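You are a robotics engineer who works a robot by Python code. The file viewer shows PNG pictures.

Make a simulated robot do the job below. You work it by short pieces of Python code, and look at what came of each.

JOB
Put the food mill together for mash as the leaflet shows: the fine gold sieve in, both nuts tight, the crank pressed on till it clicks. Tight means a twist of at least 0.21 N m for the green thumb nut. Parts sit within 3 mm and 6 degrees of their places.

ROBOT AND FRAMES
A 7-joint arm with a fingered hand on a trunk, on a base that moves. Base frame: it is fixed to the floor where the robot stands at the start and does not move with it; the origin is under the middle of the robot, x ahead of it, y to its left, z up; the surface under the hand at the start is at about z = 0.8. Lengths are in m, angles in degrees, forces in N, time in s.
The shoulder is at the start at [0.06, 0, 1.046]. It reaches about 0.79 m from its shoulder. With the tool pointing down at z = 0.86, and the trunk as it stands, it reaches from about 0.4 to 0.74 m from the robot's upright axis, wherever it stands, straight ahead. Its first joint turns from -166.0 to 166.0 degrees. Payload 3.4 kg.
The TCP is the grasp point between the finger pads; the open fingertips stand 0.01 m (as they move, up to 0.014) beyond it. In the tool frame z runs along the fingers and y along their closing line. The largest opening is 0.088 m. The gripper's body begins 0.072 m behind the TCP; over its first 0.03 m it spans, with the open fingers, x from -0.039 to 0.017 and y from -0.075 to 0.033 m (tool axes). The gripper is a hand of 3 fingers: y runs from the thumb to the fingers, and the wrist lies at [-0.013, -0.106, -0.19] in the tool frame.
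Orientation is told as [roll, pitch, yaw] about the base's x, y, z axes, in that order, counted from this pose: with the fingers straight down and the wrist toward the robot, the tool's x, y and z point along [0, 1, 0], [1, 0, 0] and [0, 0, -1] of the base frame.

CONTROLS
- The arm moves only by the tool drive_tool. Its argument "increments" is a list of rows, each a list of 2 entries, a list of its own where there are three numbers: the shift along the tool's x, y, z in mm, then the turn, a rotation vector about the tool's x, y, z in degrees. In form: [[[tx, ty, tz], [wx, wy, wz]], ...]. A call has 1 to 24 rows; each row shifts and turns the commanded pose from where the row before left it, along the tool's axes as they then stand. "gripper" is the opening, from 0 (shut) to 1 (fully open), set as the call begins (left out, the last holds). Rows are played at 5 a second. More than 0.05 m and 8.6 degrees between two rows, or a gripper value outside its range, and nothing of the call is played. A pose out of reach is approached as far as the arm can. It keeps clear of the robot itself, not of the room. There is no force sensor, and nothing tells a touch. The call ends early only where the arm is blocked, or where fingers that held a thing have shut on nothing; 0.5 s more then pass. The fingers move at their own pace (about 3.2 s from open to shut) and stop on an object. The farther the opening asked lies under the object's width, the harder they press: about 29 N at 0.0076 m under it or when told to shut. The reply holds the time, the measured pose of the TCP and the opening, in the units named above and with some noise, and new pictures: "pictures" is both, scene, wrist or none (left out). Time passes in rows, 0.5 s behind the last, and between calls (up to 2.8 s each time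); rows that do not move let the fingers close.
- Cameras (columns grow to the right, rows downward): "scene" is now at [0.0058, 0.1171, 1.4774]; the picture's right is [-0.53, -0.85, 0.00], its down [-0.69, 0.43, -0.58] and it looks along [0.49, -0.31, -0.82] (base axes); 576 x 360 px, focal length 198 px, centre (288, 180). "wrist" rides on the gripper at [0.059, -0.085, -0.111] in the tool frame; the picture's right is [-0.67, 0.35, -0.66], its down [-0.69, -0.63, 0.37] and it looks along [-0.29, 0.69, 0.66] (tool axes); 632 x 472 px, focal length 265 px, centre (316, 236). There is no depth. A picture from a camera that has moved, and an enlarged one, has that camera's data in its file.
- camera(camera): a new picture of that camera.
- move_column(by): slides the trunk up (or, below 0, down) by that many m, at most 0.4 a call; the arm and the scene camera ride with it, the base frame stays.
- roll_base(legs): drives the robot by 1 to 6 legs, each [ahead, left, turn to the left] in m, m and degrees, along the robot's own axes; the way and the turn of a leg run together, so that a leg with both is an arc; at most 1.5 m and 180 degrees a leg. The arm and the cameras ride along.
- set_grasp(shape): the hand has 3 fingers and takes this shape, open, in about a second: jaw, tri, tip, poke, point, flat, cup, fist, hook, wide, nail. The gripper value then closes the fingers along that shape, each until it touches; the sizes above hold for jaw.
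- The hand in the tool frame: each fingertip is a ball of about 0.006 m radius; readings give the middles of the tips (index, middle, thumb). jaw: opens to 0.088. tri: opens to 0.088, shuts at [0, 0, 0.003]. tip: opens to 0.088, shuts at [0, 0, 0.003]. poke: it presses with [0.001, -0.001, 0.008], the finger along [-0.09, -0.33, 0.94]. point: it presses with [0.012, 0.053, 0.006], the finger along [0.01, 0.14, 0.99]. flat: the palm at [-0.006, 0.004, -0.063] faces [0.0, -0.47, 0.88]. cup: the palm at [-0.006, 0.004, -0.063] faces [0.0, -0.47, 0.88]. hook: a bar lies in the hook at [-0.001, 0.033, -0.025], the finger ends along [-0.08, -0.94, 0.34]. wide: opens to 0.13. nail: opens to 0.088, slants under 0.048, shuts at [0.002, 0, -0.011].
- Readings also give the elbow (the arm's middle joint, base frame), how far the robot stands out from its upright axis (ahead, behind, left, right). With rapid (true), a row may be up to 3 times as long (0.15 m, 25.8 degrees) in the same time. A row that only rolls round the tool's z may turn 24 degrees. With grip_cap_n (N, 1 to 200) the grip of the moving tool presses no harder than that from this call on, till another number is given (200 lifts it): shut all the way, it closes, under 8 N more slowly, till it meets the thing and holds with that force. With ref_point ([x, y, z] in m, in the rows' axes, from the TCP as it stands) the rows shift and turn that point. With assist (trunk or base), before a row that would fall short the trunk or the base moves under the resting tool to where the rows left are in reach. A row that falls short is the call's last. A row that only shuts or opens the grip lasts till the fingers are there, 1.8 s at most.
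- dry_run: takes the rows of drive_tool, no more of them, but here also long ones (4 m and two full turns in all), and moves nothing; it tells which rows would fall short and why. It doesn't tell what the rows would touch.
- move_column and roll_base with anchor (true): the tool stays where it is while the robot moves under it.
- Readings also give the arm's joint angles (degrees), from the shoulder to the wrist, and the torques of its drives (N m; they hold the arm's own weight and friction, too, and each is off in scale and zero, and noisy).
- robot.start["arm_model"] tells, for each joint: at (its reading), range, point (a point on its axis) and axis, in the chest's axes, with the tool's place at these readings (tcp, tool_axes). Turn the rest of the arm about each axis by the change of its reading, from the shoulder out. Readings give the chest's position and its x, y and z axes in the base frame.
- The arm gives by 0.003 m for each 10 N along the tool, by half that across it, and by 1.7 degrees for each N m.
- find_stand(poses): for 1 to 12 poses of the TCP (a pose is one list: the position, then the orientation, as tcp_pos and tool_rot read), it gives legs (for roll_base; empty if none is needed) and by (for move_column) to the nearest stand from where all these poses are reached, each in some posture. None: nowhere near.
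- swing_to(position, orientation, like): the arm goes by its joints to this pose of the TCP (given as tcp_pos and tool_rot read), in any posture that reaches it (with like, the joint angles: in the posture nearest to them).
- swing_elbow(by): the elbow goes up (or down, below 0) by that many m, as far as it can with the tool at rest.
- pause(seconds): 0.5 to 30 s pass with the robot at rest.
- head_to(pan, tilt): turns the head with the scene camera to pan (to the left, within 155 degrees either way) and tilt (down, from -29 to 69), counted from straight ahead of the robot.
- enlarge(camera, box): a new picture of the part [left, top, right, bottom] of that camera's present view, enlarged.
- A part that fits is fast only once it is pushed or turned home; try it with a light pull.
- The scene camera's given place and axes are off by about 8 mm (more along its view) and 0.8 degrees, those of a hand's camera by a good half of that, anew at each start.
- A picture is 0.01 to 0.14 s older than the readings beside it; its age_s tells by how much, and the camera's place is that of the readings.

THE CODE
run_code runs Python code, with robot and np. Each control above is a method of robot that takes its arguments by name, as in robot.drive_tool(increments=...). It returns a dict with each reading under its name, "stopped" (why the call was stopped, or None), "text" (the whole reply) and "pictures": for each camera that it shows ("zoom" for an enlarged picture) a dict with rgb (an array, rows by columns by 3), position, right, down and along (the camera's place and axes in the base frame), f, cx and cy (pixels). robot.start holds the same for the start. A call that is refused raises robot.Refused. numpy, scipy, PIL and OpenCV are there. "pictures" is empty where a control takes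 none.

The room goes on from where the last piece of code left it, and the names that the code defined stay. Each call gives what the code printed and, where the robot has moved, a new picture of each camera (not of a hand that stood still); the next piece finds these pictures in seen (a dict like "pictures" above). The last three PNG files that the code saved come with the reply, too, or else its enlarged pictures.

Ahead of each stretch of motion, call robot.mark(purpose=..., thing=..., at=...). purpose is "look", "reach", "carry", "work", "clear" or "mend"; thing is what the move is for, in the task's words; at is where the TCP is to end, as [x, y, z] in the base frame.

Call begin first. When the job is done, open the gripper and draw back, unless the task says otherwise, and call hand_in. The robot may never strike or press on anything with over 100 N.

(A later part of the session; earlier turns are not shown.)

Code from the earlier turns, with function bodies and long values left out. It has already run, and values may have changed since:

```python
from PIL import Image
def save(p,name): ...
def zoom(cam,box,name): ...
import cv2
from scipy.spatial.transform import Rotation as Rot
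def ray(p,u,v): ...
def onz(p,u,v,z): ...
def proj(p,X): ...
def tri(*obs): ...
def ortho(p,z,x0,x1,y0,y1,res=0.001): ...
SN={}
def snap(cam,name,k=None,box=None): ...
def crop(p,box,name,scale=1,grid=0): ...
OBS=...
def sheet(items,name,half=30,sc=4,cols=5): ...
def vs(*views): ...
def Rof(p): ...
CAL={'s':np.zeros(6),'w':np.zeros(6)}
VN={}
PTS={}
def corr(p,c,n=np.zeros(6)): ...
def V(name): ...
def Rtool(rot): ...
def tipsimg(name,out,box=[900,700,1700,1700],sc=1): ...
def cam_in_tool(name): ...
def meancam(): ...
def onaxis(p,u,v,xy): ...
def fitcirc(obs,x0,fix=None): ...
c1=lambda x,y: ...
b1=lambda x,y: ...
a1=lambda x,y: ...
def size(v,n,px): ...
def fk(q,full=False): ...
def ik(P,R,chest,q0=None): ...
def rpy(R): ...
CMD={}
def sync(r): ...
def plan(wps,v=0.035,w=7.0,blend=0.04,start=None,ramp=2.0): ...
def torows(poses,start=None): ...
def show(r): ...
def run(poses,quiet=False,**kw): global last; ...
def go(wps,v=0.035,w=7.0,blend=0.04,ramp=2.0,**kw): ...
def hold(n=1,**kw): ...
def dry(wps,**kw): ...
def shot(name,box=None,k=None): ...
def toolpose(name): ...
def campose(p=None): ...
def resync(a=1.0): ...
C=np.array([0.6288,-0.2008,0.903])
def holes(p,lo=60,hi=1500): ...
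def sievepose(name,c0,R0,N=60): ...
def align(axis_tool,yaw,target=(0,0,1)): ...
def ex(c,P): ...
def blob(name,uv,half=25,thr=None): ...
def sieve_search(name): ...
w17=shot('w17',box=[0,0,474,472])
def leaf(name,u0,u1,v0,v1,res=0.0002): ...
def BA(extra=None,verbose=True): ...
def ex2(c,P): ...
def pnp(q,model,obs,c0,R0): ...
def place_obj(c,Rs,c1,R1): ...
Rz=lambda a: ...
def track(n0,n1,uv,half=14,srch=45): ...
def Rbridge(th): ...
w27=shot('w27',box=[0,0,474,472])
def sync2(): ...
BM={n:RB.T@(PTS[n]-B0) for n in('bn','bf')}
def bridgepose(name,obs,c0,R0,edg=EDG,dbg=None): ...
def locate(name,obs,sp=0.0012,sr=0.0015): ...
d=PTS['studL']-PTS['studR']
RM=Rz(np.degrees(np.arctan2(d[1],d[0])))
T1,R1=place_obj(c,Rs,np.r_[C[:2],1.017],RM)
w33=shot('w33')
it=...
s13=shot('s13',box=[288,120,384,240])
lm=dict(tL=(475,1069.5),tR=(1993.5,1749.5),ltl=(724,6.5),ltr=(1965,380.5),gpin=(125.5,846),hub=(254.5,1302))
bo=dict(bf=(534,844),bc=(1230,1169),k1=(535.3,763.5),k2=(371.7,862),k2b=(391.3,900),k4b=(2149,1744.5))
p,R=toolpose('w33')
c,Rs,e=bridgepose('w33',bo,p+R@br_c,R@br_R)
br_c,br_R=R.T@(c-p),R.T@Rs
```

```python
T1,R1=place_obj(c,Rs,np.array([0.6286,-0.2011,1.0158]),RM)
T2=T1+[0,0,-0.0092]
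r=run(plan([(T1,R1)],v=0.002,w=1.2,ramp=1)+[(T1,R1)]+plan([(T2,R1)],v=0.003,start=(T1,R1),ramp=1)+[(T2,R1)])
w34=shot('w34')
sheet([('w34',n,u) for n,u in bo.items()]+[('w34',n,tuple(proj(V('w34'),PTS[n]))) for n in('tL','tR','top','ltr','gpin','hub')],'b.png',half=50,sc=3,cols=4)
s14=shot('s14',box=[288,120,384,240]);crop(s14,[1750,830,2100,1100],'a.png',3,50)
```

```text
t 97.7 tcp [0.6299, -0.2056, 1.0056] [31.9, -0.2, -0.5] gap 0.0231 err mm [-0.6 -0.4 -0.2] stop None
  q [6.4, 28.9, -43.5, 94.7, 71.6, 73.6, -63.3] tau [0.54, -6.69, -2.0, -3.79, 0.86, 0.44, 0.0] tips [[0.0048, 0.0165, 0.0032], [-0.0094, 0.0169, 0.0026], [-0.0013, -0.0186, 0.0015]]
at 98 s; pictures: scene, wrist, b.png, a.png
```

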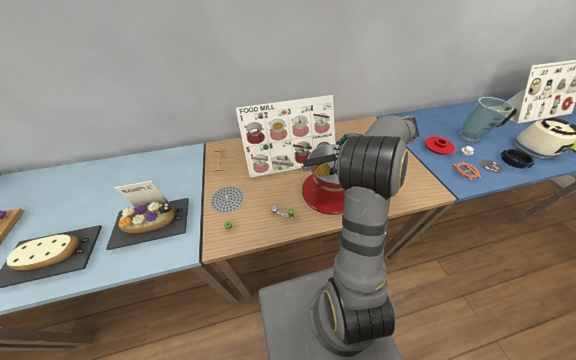

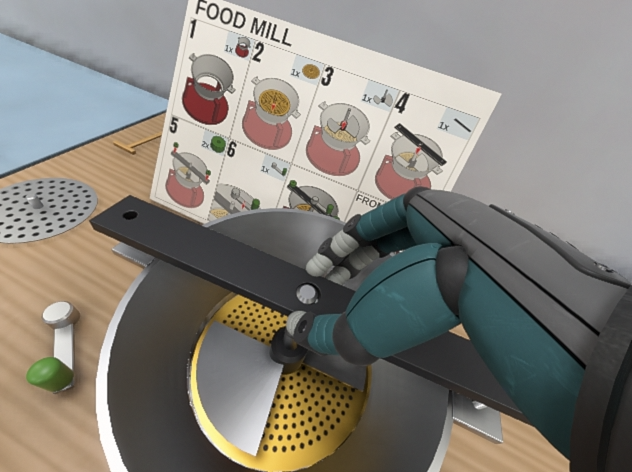

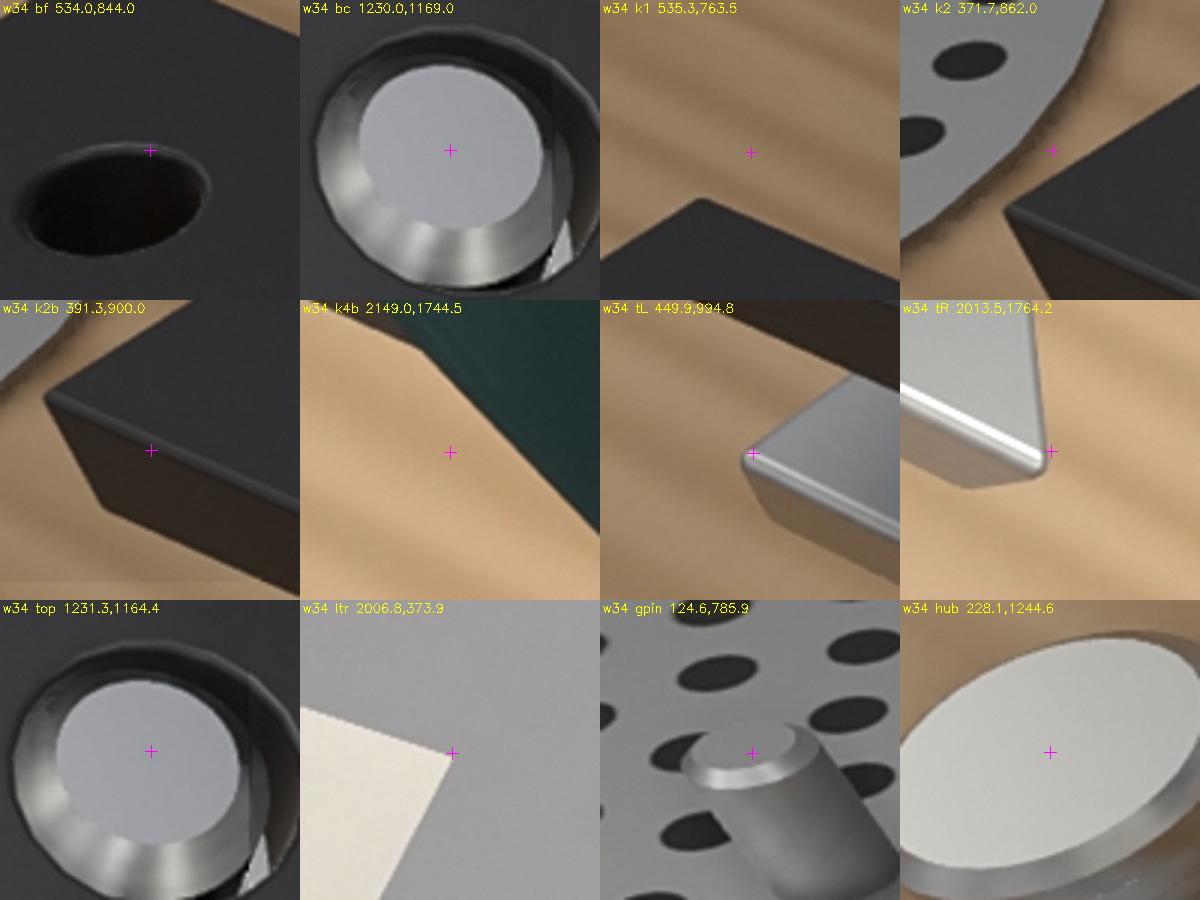

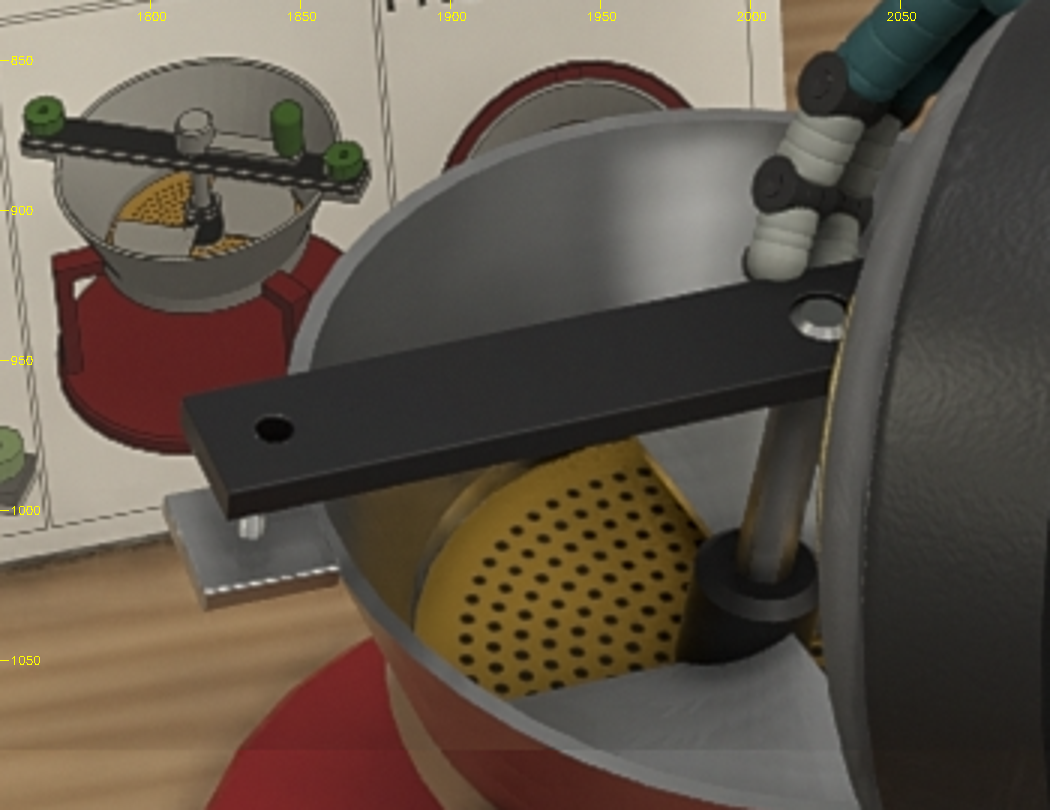

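```python
lm=dict(tL=(449,995.7),tR=(2008.5,1767.3),ltr=(2007.5,374.5),gpin=(122,783.3),hub=(225,1245))
locate('w34',lm)
bo=dict(bf=(521,860),bc=(1234,1171.5),k1=(519,778.5),k2=(355.3,882),k2b=(375.7,920))
p,R=toolpose('w34');c,Rs,e=bridgepose('w34',bo,p+R@br_c,R@br_R);br_c,br_R=R.T@(c-p),R.T@Rs;print(c,C,np.degrees(Rot.from_matrix(RM.T@Rs).as_rotvec()),e)
print('L',c+Rs@[0.114,0,-0.0075]-PTS['studL'],'R',c+Rs@[-0.114,0,-0.0075]-PTS['studR'])
for i in range(5):
    last=robot.pause(seconds=0.5+0.07*i)
    s15=shot('s15',box=[288,120,384,180]);print(last['time'],np.round(blob('s15',(1841,973),14),1),last['fingertips'],last['finger_gap'])
print(blob('s14',(1841,973),14))
```

```text
view w34 [0.5 0.3 0.5] [-0.14  0.08  0.  ] [-1.1  0.4  0.7 -0.2 -0.6  0.7 -0.   0.5  0.9 -1.3]
[ 0.6284 -0.2024  1.0064] [ 0.6283 -0.2007  0.903 ] [ 0.5129 -0.1268  1.8664] [-1.1  1.3  0.2  0.9 -0.5  0.2 -0.1 -0.   0.6 -0.5 -0.  -0.   0.2  0.2  0.2  0.4 -0.4 -0.3 -0.3 -0.5 -0.6 -0.6  0.   0.   0.3  0.   0. ]
L [-0.0038 -0.0018  0.0028] R [ 0.0037 -0.0015  0.0022]
98.2 [1841.6  973.5] [[0.0048, 0.0165, 0.0032], [-0.0094, 0.0169, 0.0026], [-0.0013, -0.0186, 0.0015]] 0.0231
98.8 [1841.9  974.7] [[0.0048, 0.0165, 0.0032], [-0.0088, 0.017, 0.0034], [-0.0013, -0.0186, 0.0015]] 0.0233
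99.4 [1841.8  974.8] [[0.0048, 0.0165, 0.0032], [-0.0088, 0.017, 0.0034], [-0.0013, -0.0186, 0.0015]] 0.0233
100.1 [1840.7  973.6] [[0.0048, 0.0165, 0.0032], [-0.0088, 0.017, 0.0034], [0.0002, -0.0191, 0.002]] 0.0233
100.9 [1840.6  973.5] [[0.0048, 0.0165, 0.0032], [-0.0088, 0.017, 0.0034], [0.0002, -0.0191, 0.002]] 0.0233
(np.float64(1841.611111111111), np.float64(973.3765432098766))
at 101 s; pictures: scene, wrist, 652_zoom.png, 654_zoom.png, 656_zoom.png
```

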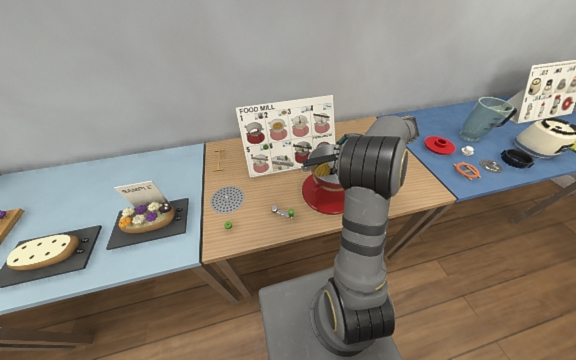

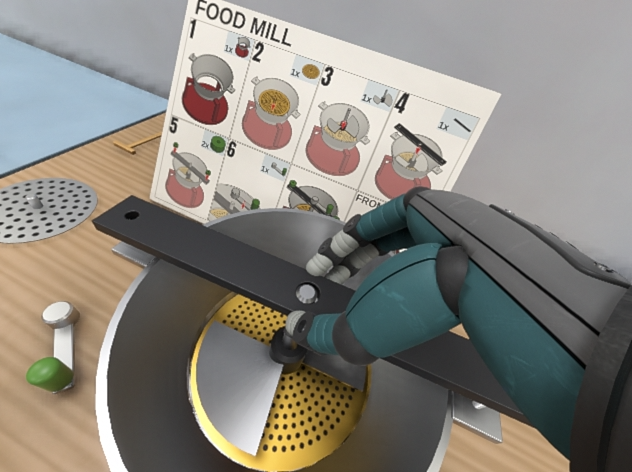

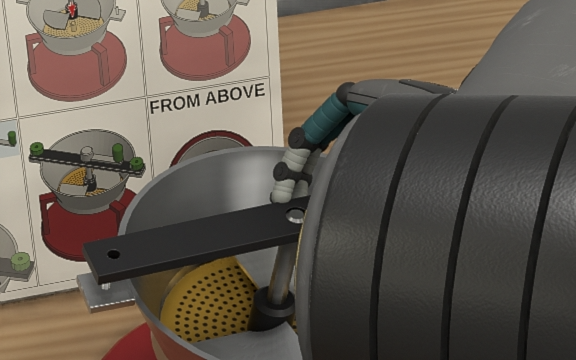

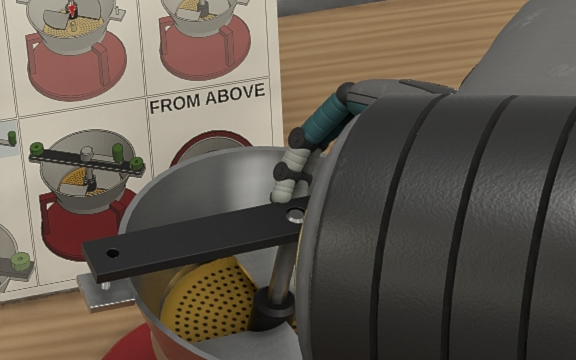

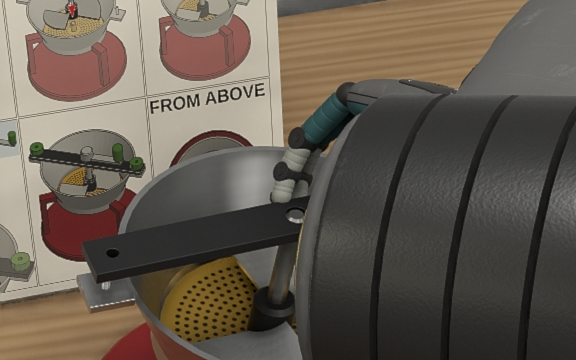

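```python
def track(n0,n1,uv,half=12,srch=50):
    a=SN[n0]['rgb'];b=SN[n1]['rgb'];x,y=int(uv[0]),int(uv[1])
    m=cv2.matchTemplate(b[y-srch:y+srch,x-srch:x+srch],a[y-half:y+half,x-half:x+half],cv2.TM_CCOEFF_NORMED);_,_,_,l=cv2.minMaxLoc(m)
    sub=lambda v:0.5*(v[0]-v[2])/(v[0]-2*v[1]+v[2]) if len(v)==3 else 0
    return (float(uv[0]+l[0]-srch+half+sub(m[l[1],max(l[0]-1,0):l[0]+2])),float(uv[1]+l[1]-srch+half+sub(m[max(l[1]-1,0):l[1]+2,l[0]])))
lm34,bo34=dict(lm),dict(bo)
def bridge_now(name):
    global p,R,c,Rs,br_c,br_R,bo,lm
    shot(name)
    lm={n:track('w34',name,u,half=(45 if n=='hub' else 14),srch=90) for n,u in lm34.items()};locate(name,lm)
    bo={n:track('w34',name,u,half=(38 if n=='bf' else 9),srch=(85 if n=='bf' else 45 if n!='k2b' else 30)) for n,u in bo34.items() if n!='bc'}
    p,R=toolpose(name);bo['bc']=bc_px
    c,Rs,e=bridgepose(name,bo,p+R@br_c,R@br_R);br_c,br_R=R.T@(c-p),R.T@Rs;print(c,np.degrees(Rot.from_matrix(RM.T@Rs).as_rotvec()),e)
    print('L',c+Rs@[0.114,0,-0.0075]-PTS['studL'],'R',c+Rs@[-0.114,0,-0.0075]-PTS['studR'])
    sheet([(name,n,u) for n,u in {**bo,**lm}.items()],'b.png',half=58,sc=2,cols=5)
bc_px=(1233,1170.5)
bridge_now('w35')
```

```text
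view w35 [0.4 0.2 0.4] [-0.14  0.08  0.01] [-1.1  0.4  0.7 -0.2 -0.6  0.8 -0.2  0.6  1.1 -1.4]
[ 0.6282 -0.2024  1.0069] [-0.2278  0.5847  1.2598] [-1.   1.4 -0.4  0.2 -0.1  0.2  0.5 -0.7  0.3  0.3 -0.  -0.   0.2  0.2  0.2  0.2 -0.3 -0.3 -0.3 -0.5 -0.5 -0.5 -0.1  0.2  0.4 -0.1 -0.1]
L [-0.0026 -0.0019  0.0018] R [ 0.0024 -0.0016  0.0041]
at 101 s; pictures: b.png
```

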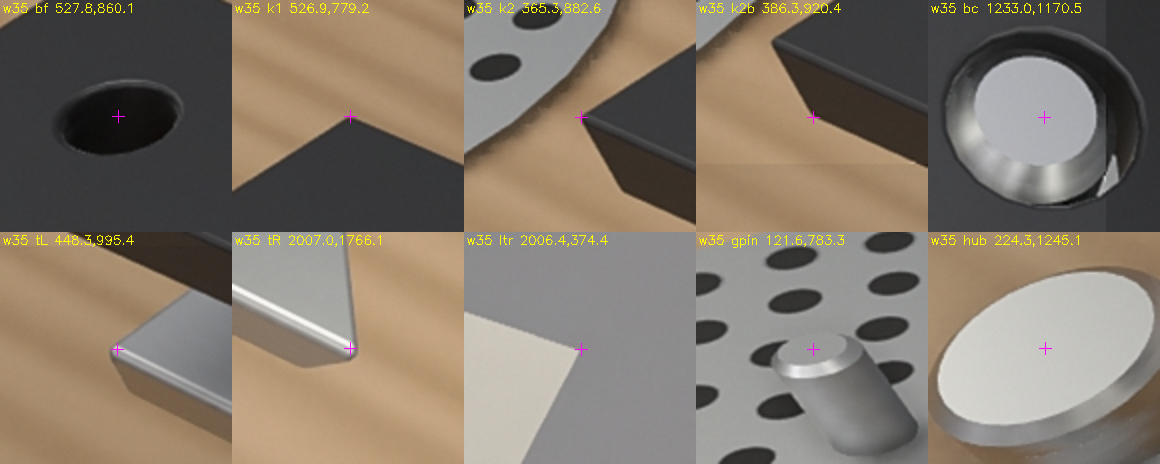

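```python
Rt=Rot.from_rotvec(0.15*Rot.from_matrix(Rs@RM.T).as_rotvec()).as_matrix()@RM
T1,R1=place_obj(c,Rs,np.array([0.6283,-0.2008,1.006]),Rt)
r=run(plan([(T1,R1)],v=0.002,w=0.5,ramp=2))
bridge_now('w36')
s16=shot('s16',box=[288,120,384,240]);crop(s16,[1750,830,2100,1100],'a.png',3,50)
```

```text
t 102.3 tcp [0.6308, -0.205, 1.0052] [31.9, 0.1, -1.6] gap 0.0233 err mm [ 0.3 -1.4  0.4] stop None
  q [5.8, 28.4, -43.8, 95.4, 71.5, 72.5, -62.2] tau [0.16, -6.63, -1.82, -3.91, 0.82, 0.41, 0.07] tips [[0.0048, 0.0165, 0.0032], [-0.0088, 0.017, 0.0034], [0.0002, -0.0191, 0.002]]
view w36 [ 0.2 -1.4  0.1] [-0.09  0.05 -0.  ] [-0.7  0.6  0.6 -0.2 -0.5  0.5  0.1  0.1  0.4 -1. ]
[ 0.6288 -0.2012  1.0065] [0.1986 0.5806 0.0159] [-1.   1.4 -0.6  0.1 -0.2 -0.2  1.  -0.3  0.3  0.4 -0.2  0.   0.3  0.   4.5  4.8 -0.2 -0.2 -0.2 -0.5 -0.5 -0.5 -0.   0.5 -0.  -0.  -0. ]
L [ 0.0004 -0.0008  0.0014] R [ 0.0005 -0.0005  0.0037]
at 102 s; pictures: scene, wrist, b.png, a.png
```

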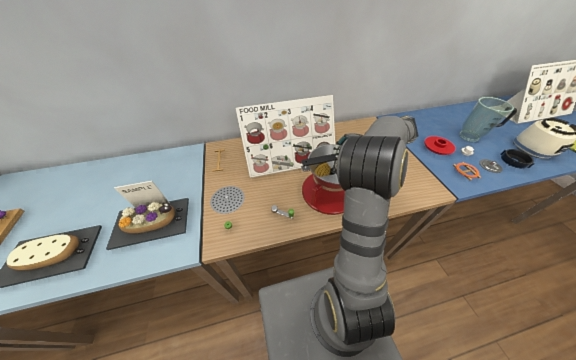

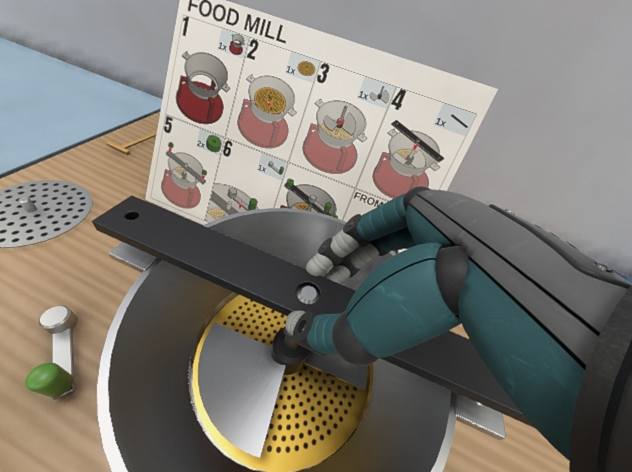

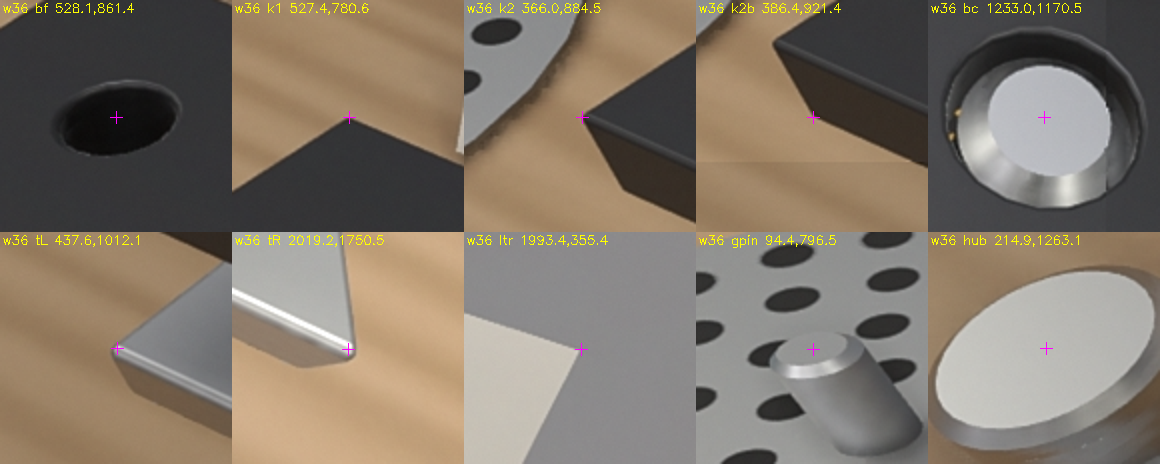

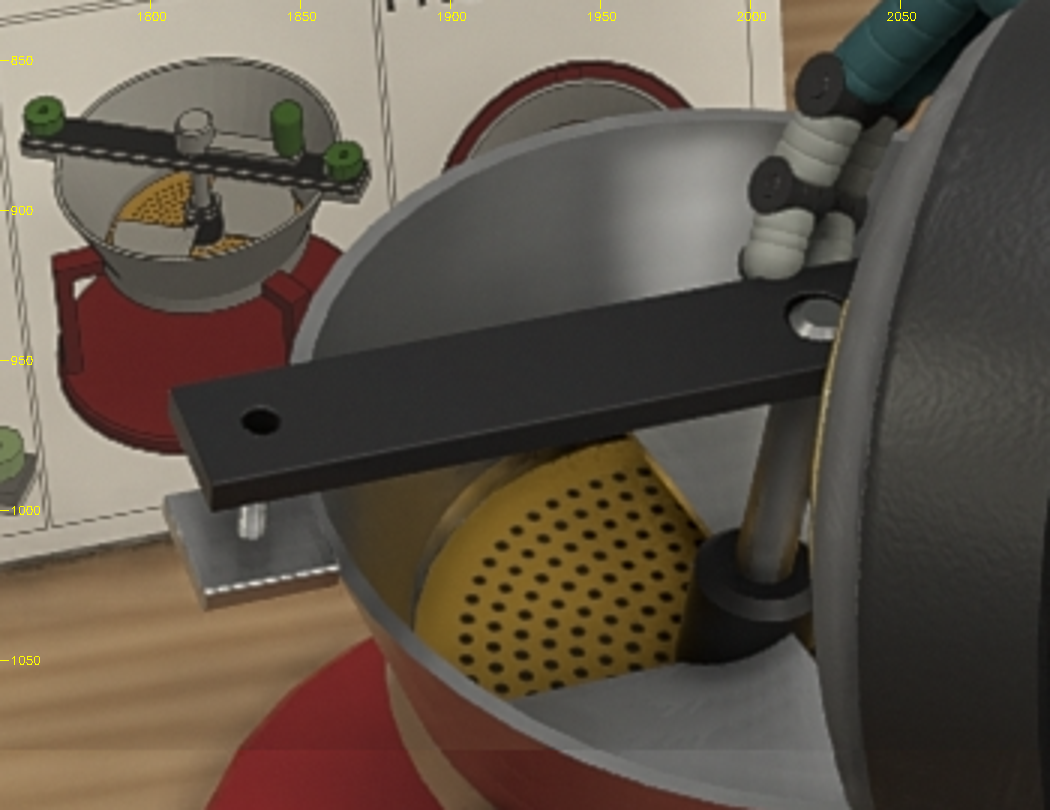

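```python
r=go([(CMD['p']+[-0.0003,0.0004,-0.0015],None),(CMD['p']+[-0.0003,0.0004,-0.0095],None)],v=0.002,ramp=2,blend=0.001)
bridge_now('w37')
s17=shot('s17',box=[288,120,384,240]);crop(s17,[1750,830,2100,1100],'a.png',3,50)
```

```text
t 103.9 tcp [0.6288, -0.2032, 0.9964] [31.9, 0.1, -1.5] gap 0.0233 err mm [-1.4  0.   1.1] stop None
  q [6.0, 28.8, -43.3, 96.7, 72.2, 71.7, -63.6] tau [0.15, -6.66, -1.71, -3.43, 0.88, 0.33, 0.0] tips [[0.0048, 0.0165, 0.0032], [-0.0088, 0.017, 0.0034], [0.0002, -0.0191, 0.002]]
view w37 [ 0.  -0.2  0.1] [-0.05  0.02 -0.07] [-0.7  0.7  0.5 -0.3 -0.2  0.5  0.3 -0.1  0.2 -0.8]
[ 0.61   -0.2012  1.0257] [-8.7386 11.4206 -5.9716] [ -0.5  37.6   0.5 -18.1  -6.1   0.8  10.6  -0.7   0.1   0.   -0.8   1.3   4.   -0.8]
L [-0.0039 -0.0054  0.0004] R [-0.0307  0.0013  0.0435]
at 104 s; pictures: scene, wrist, b.png, a.png
```

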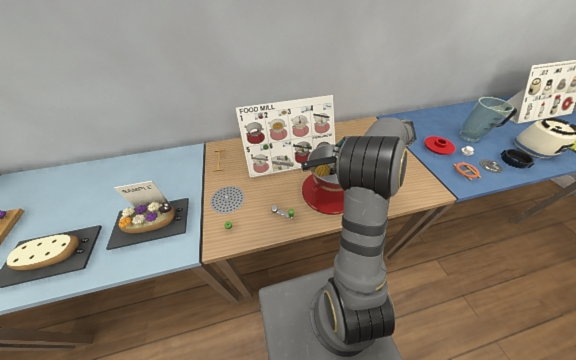

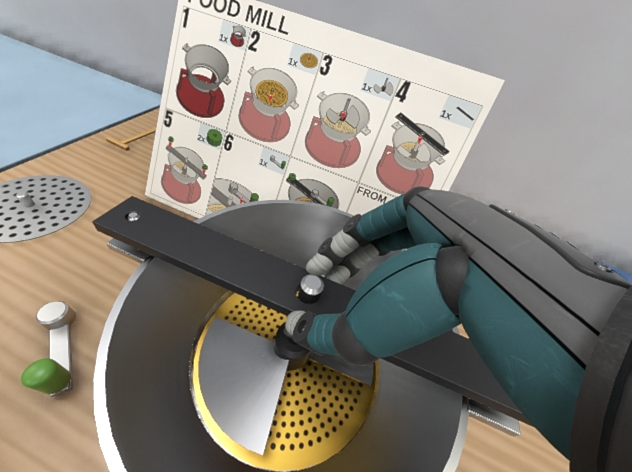

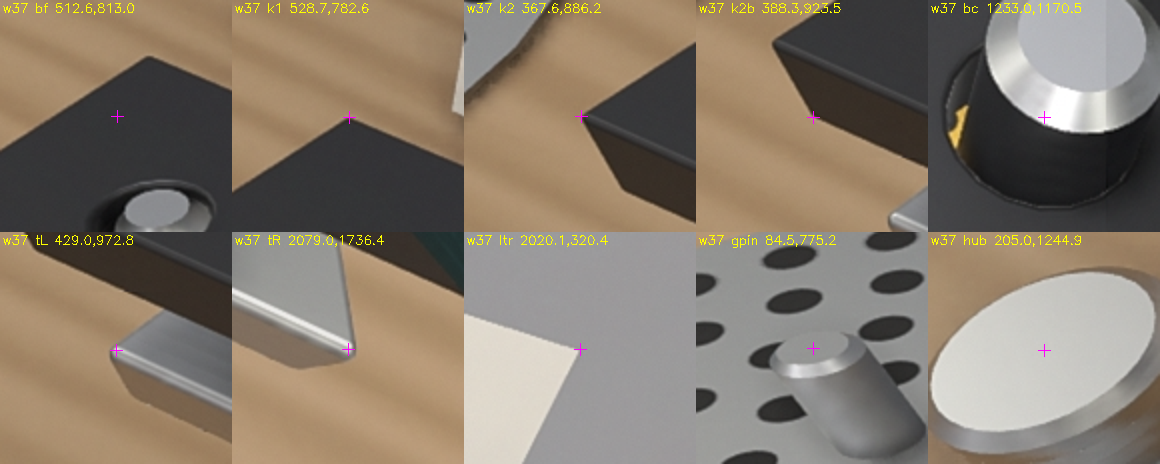

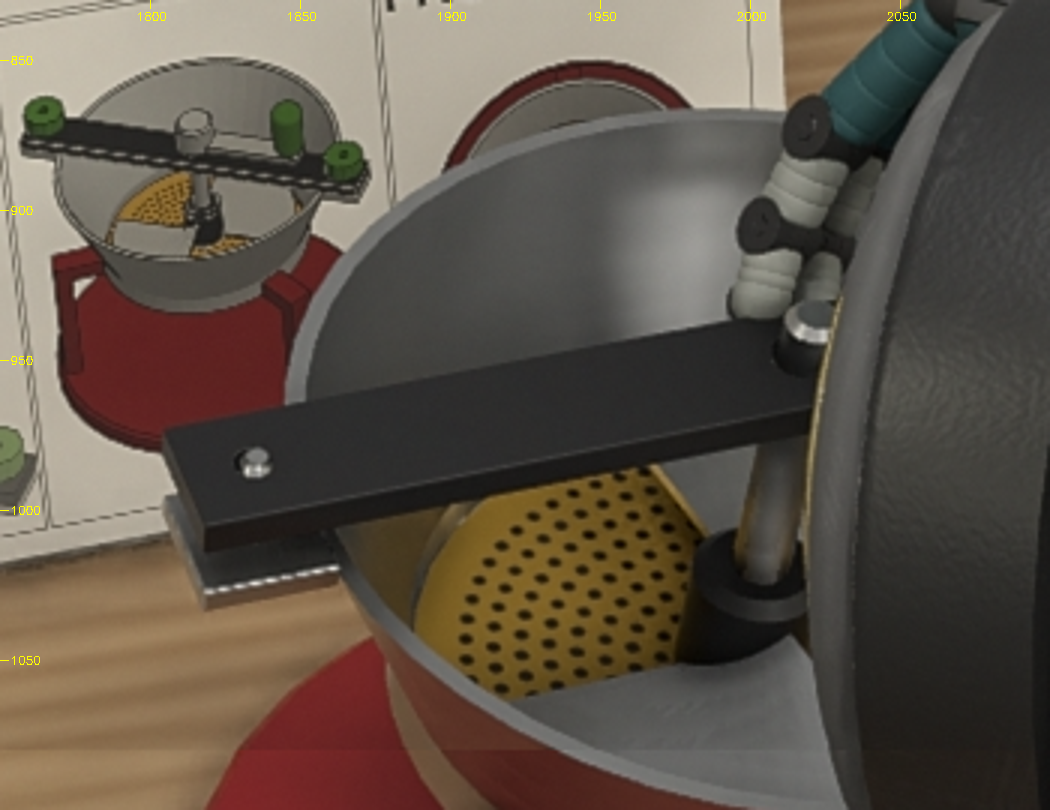

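```python
r=go([(CMD['p']+[0.0004,-0.0006,-0.012],None)],v=0.003,ramp=2)
w38=shot('w38');crop(w38,[200,600,2300,1888],'a.png',0.6,200)
s18=shot('s18',box=[288,120,384,240]);crop(s18,[1750,830,2100,1100],'c.png',3,50)
sheet([('w38',n,bo[n]) for n in('k1','k2','k2b')],'b.png',half=58,sc=2,cols=3)
```

```text
t 105.6 tcp [0.6294, -0.204, 0.9838] [31.9, 0.1, -1.5] gap 0.0234 err mm [-1.2 -0.2  0.5] stop None
  q [6.7, 30.1, -42.4, 97.2, 73.4, 71.1, -65.4] tau [0.29, -6.45, -1.63, -3.59, 0.81, 0.3, 0.07] tips [[0.0048, 0.0165, 0.0032], [-0.0088, 0.017, 0.0034], [0.0011, -0.02, 0.0022]]
at 106 s; pictures: scene, wrist, a.png, c.png, b.png
```

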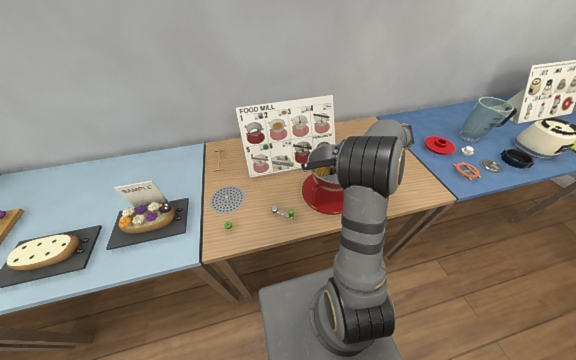

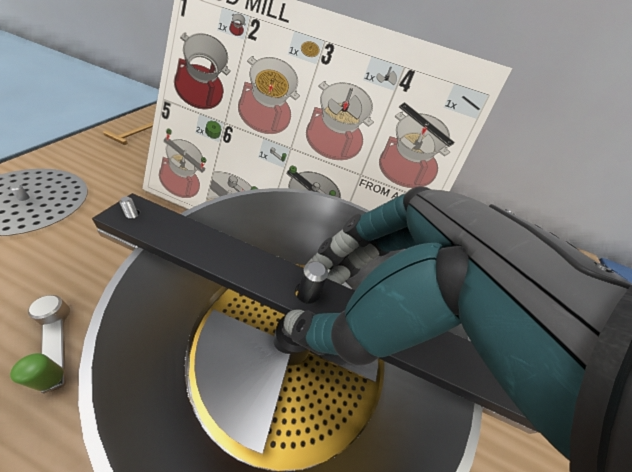

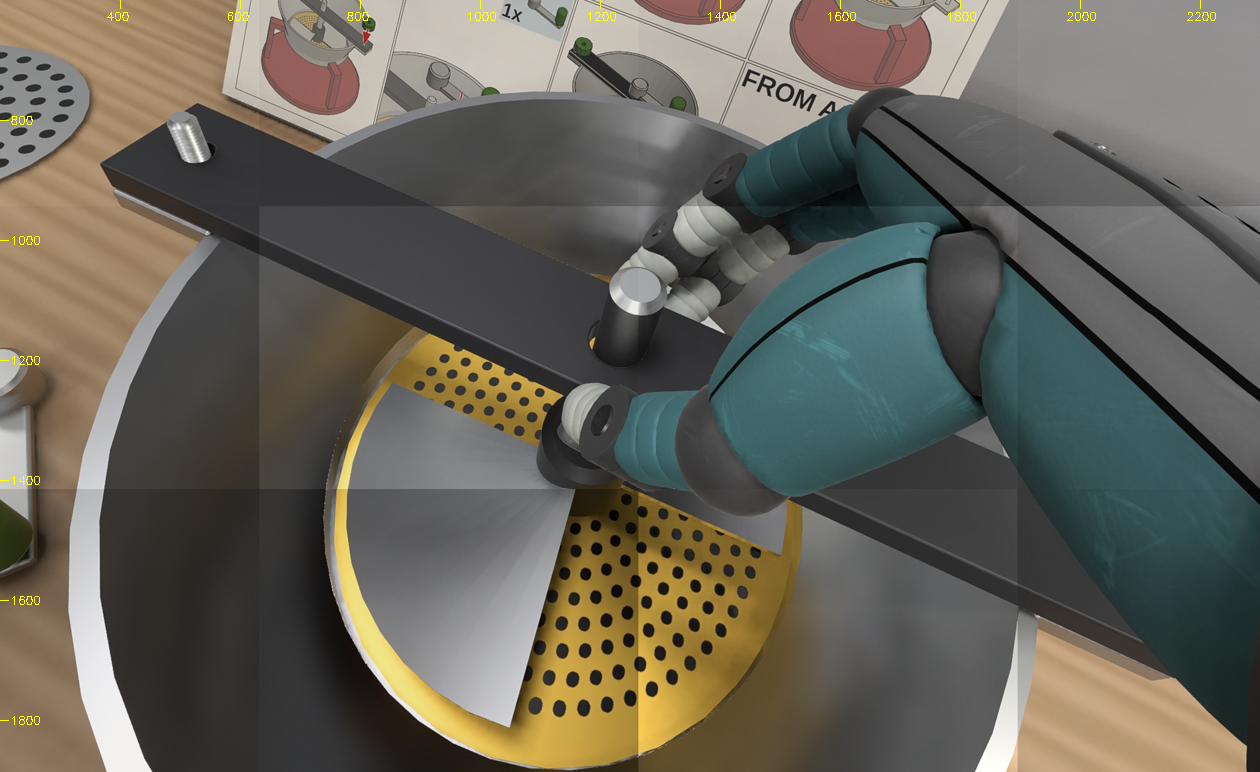

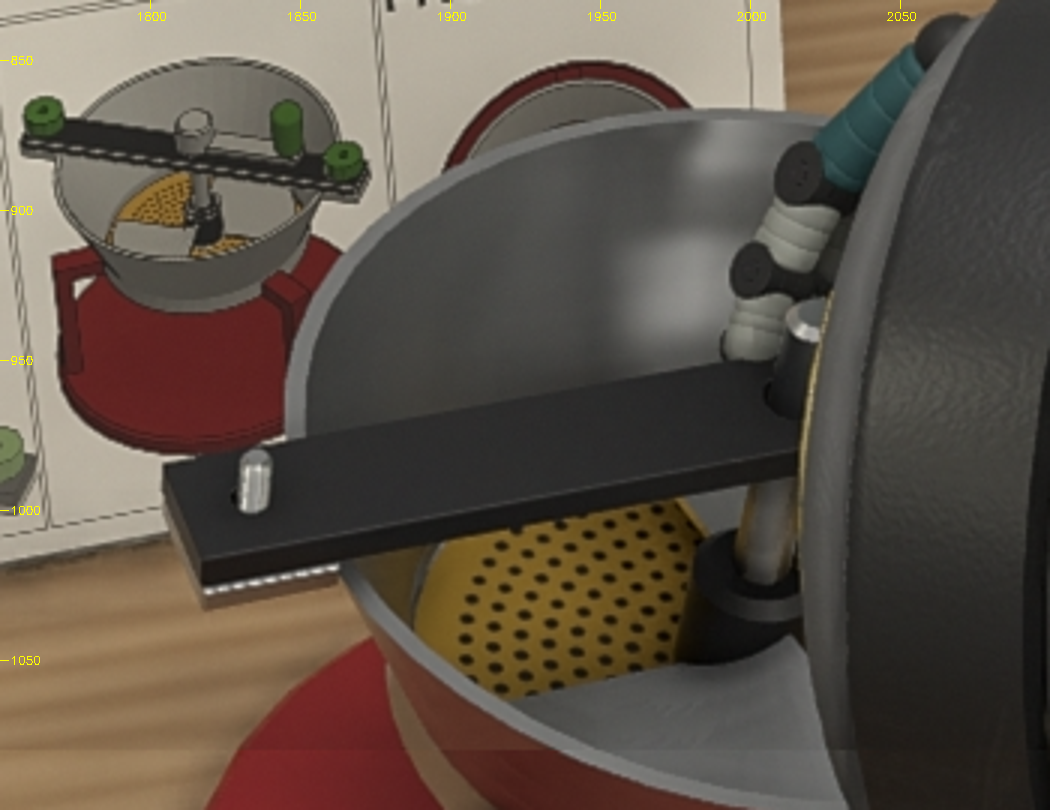

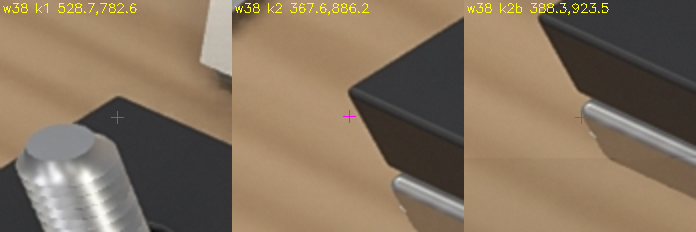

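```python
robot.mark(purpose='clear',thing='bridge bar',at=[0.63,-0.205,1.05])
r=hold(1,gripper=0.52)
SL=PTS['studL'].copy()
def dryw(wps):
    ps=[(np.array(a,float),Rtool(b)) for a,b in wps];print(robot.dry_run(increments=torows(ps))['text'].split('fingertips')[0])
N1=PTS['nut1'];print(N1)
for y0,y1 in[(90,-90),(120,-120),(150,-150)]:
    w=[(CMD['p']+[0,0,0.07],[32,0,0]),((N1[0],N1[1],1.0),[0,0,70]),((N1[0],N1[1],0.812),[0,0,70]),((N1[0],N1[1],1.03),[0,0,80])]+[((SL[0],SL[1],1.005),[0,0,y]) for y in np.arange(y0,y1-1,-30)]
    print(y0,y1);dryw(w)
crop(w27,[380,1560,680,1860],'a.png',3,50);crop(w17,[1260,600,1400,740],'b.png',5,20)
```

```text
t 106.9 tcp [0.6297, -0.2038, 0.9834] [31.9, 0.1, -1.5] gap 0.0439 err mm [-0.9  0.   0.1] stop None
  q [6.7, 30.1, -42.4, 97.2, 73.4, 71.0, -65.4] tau [0.01, -6.96, -2.08, -3.47, 0.64, 0.35, 0.02] tips [[0.0052, 0.0293, 0.0041], [-0.0091, 0.0292, 0.0023], [-0.0002, -0.0295, 0.0031]]
[0.5761 0.225  0.8177]
90 -90
every row is in reach

120 -120
every row is in reach

150 -150
would fall short: row 5 (row 5: joint 6 at its end (1 is at the shoulder); short by 0.019 m and 4.0 degrees; another posture of the arm reaches the last pose; with assist the robot looks for a place from which the rows are in reach)
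at 107 s; pictures: scene, wrist, a.png, b.png
```

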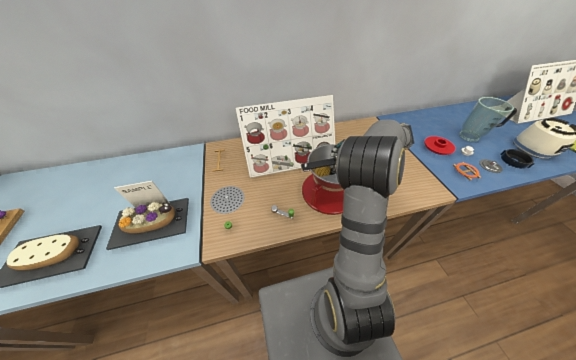

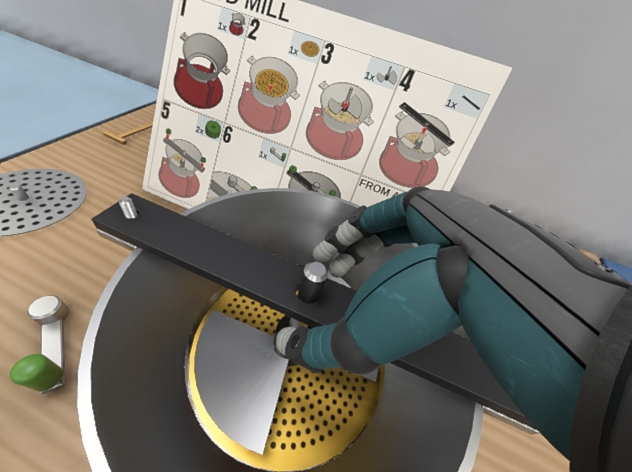

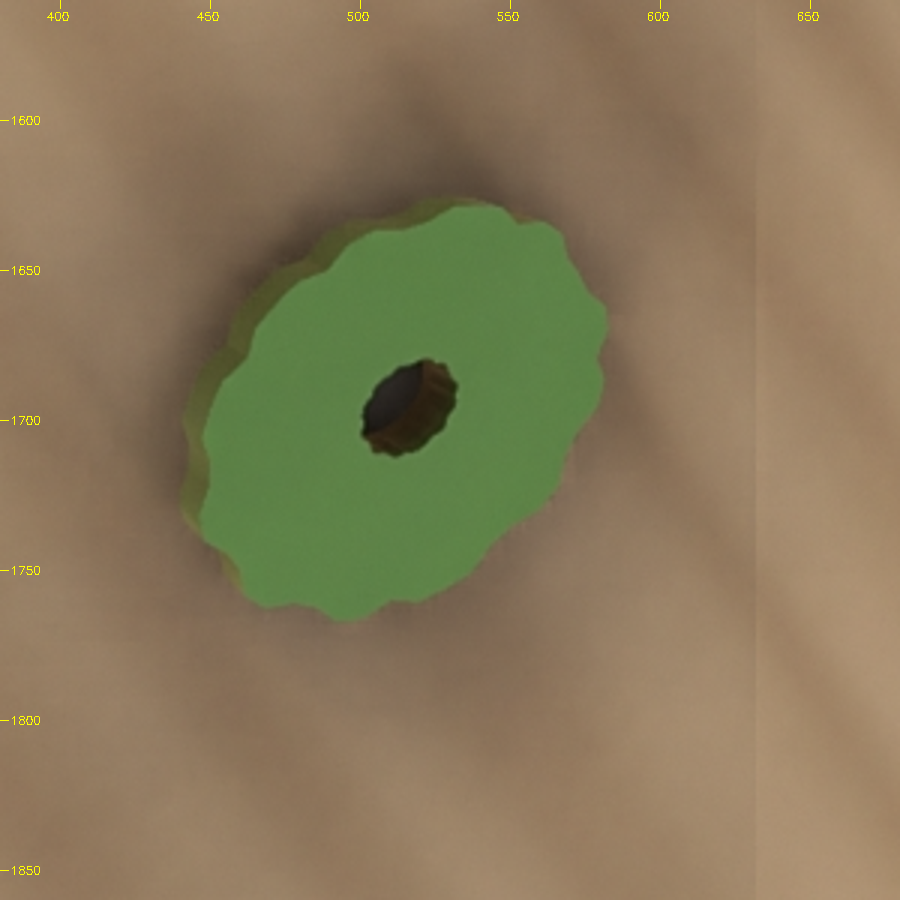

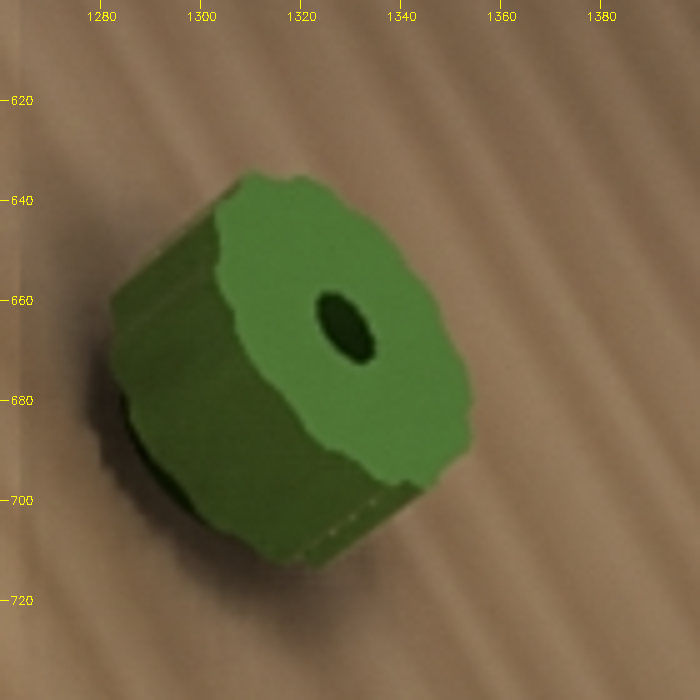

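```python
k=onz(V('w17'),1309,634.5,PTS['nut2'][2]);print(PTS['nut2'],onaxis(V('w17'),1282,660,k))
k=onz(V('w17'),1346,698,PTS['nut2'][2]);print(onaxis(V('w17'),1323,714,k),np.linalg.norm(k-PTS['nut2']))
Rg=Rtool([0,0,70]);G=N1-Rg@np.array([-0.0008,-0.001,0]);G[2]=N1[2]-0.0035
robot.mark(purpose='reach',thing='green thumb nut (left one)',at=G.round(3).tolist())
wp=[(CMD['p']+[0,0,0.075],None),((G[0]+0.005,G[1]-0.05,1.05),[0,0,60]),((G[0],G[1],0.92),Rg),(G+[0,0,0.025],None)]
r=run(plan(wp,v=0.035,w=7.5,blend=0.05)+[(G+[0,0,0.025],Rg)],gripper=0.5)
w39=shot('w39',box=[158,118,474,472]);print(proj(V('w39'),N1),campose()[0]);crop(w39,[900,900,1500,1450],'a.png',1.7,50)
s19=shot('s19',box=[192,120,480,300]);crop(s19,[1750,780,2300,1300],'b.png',2,50)
```

```text
[ 0.8623 -0.3919  0.8176] (np.float64(0.8011), np.float64(0.001))
(np.float64(0.8051), np.float64(0.0003)) 0.01424489577401039
t 111.8 tcp [0.5742, 0.2245, 0.8386] [-0.1, 0.1, 70.2] gap 0.0436 err mm [-1.5 -1.7 -0.6] stop None
  q [-28.6, 31.3, -4.3, 110.6, 71.7, 28.7, -107.2] tau [0.46, -7.06, 0.01, -2.82, 0.38, 0.16, 0.0] tips [[0.0048, 0.029, 0.0042], [-0.0089, 0.028, 0.0027], [-0.0005, -0.0283, 0.0032]]
[1181.3989 1221.4571] [0.5731 0.2266 0.8388]
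at 112 s; pictures: scene, wrist, a.png, b.png
```

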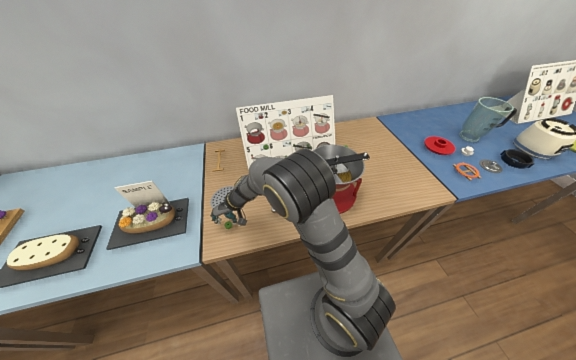

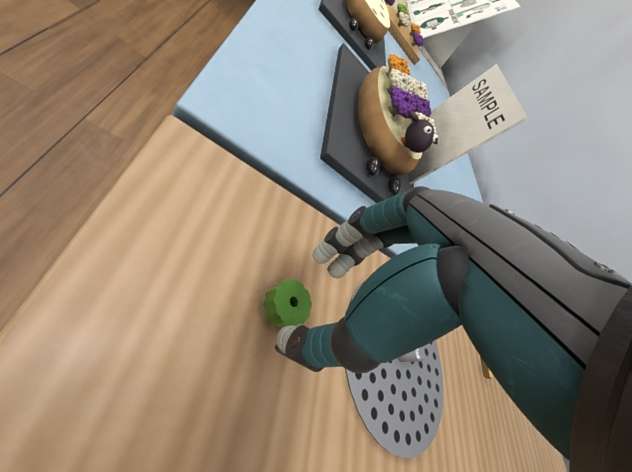

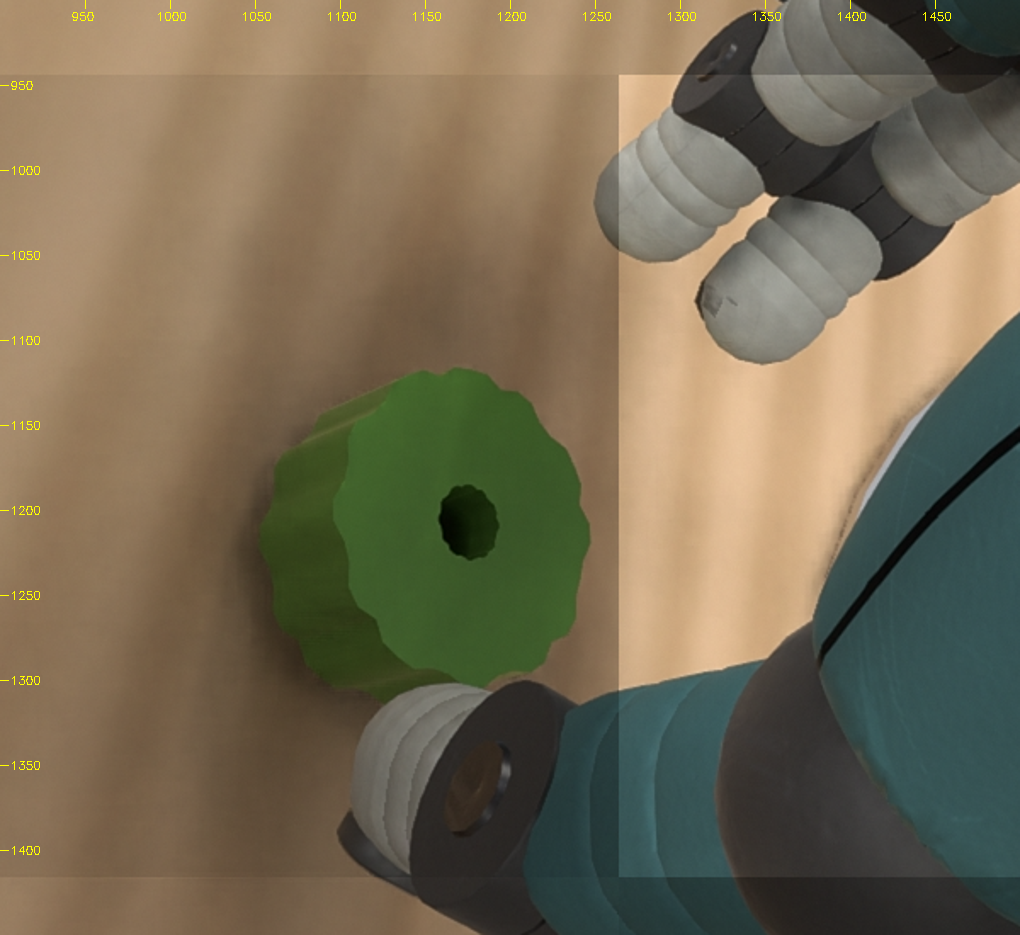

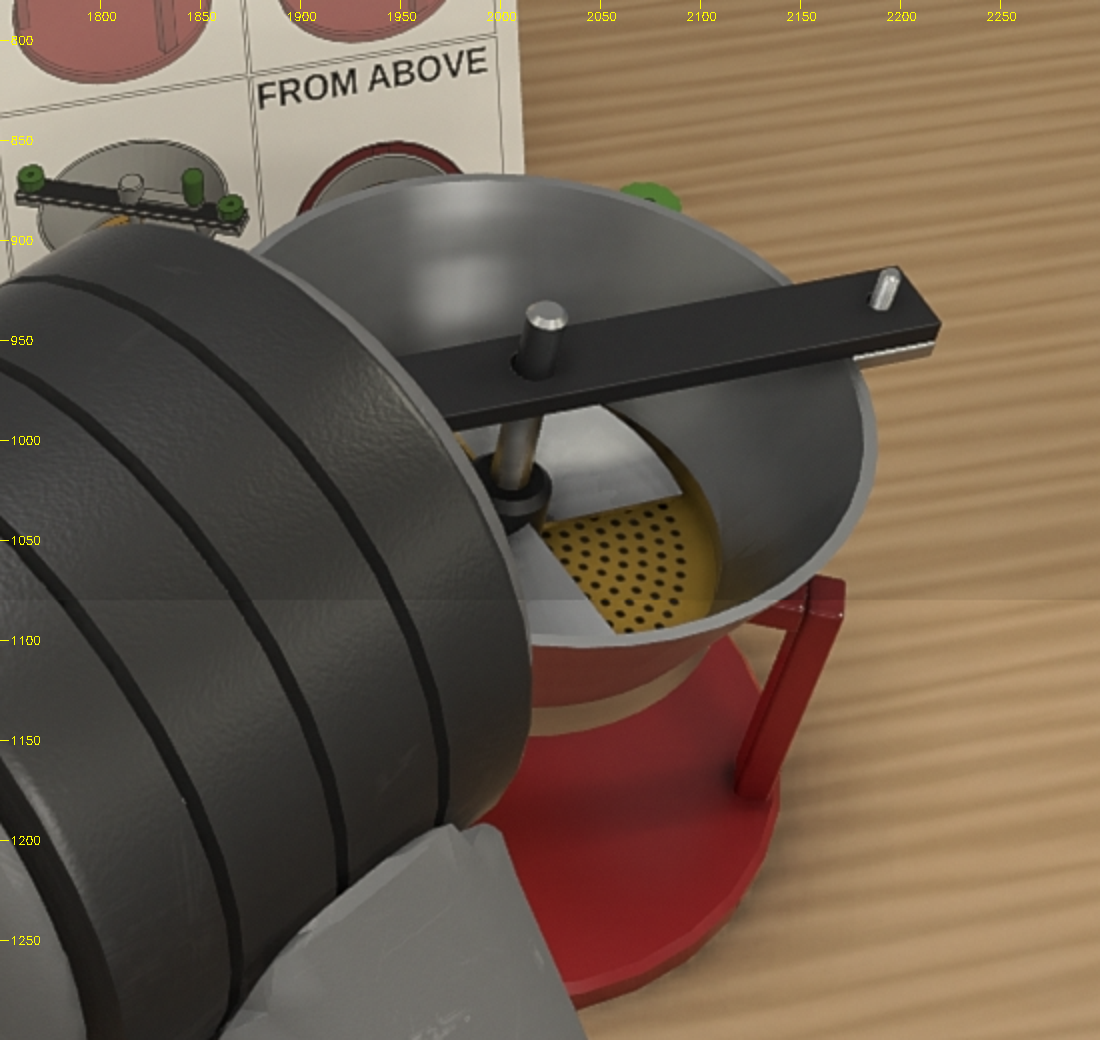

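```python
p,R=toolpose('w39');n1=onz(V('w39'),1175.5,1207,0.8175);print(n1,p,R.T@(n1-p))
dxy=(n1-R@np.array([-0.0008,-0.001,0]))-p;dxy[2]=-0.0245;print(dxy)
T1=CMD['p']+dxy
r=run(plan([(T1,None)],v=0.01),gripper=0.42)
w40=shot('w40',box=[210,236,421,354],k=6) if False else shot('w40',box=[158,236,474,354])
r=hold(2,gripper=0.0,grip_cap_n=8)
w41=shot('w41',box=[158,236,474,354])
a=crop(w40,[1080,1000,1440,1360],None,2,50);b=crop(w41,[1080,1000,1440,1360],None,2,50);Image.fromarray(np.hstack([a,b])).save('a.png')
```

```text
[0.5747 0.2269 0.8175] [0.5731 0.2266 0.8388] [-0.0015  0.0009  0.0213]
[ 0.0013  0.0015 -0.0245]
t 113.8 tcp [0.576, 0.2277, 0.8113] [0.0, 0.2, 70.2] gap 0.0361 err mm [-0.9  0.  -3.4] stop None
  q [-28.5, 35.6, -4.1, 109.4, 77.5, 27.9, -113.3] tau [0.35, -8.04, -0.5, -3.11, 0.18, 0.44, 0.06] tips [[0.0044, 0.024, 0.0028], [-0.009, 0.024, 0.0041], [-0.0003, -0.0244, 0.0021]]
t 115.1 tcp [0.5755, 0.2269, 0.8134] [-0.1, 0.1, 70.2] gap 0.0208 err mm [-1.4 -0.8 -1.3] stop None
  q [-28.5, 35.4, -4.1, 109.5, 77.4, 28.0, -113.2] tau [-0.13, -7.84, -0.32, -2.82, 0.21, 0.34, 0.06] tips [[0.006, 0.0153, 0.0036], [-0.0087, 0.0155, 0.0036], [0.0003, -0.0188, 0.0015]]
at 115 s; pictures: scene, wrist, a.png
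```

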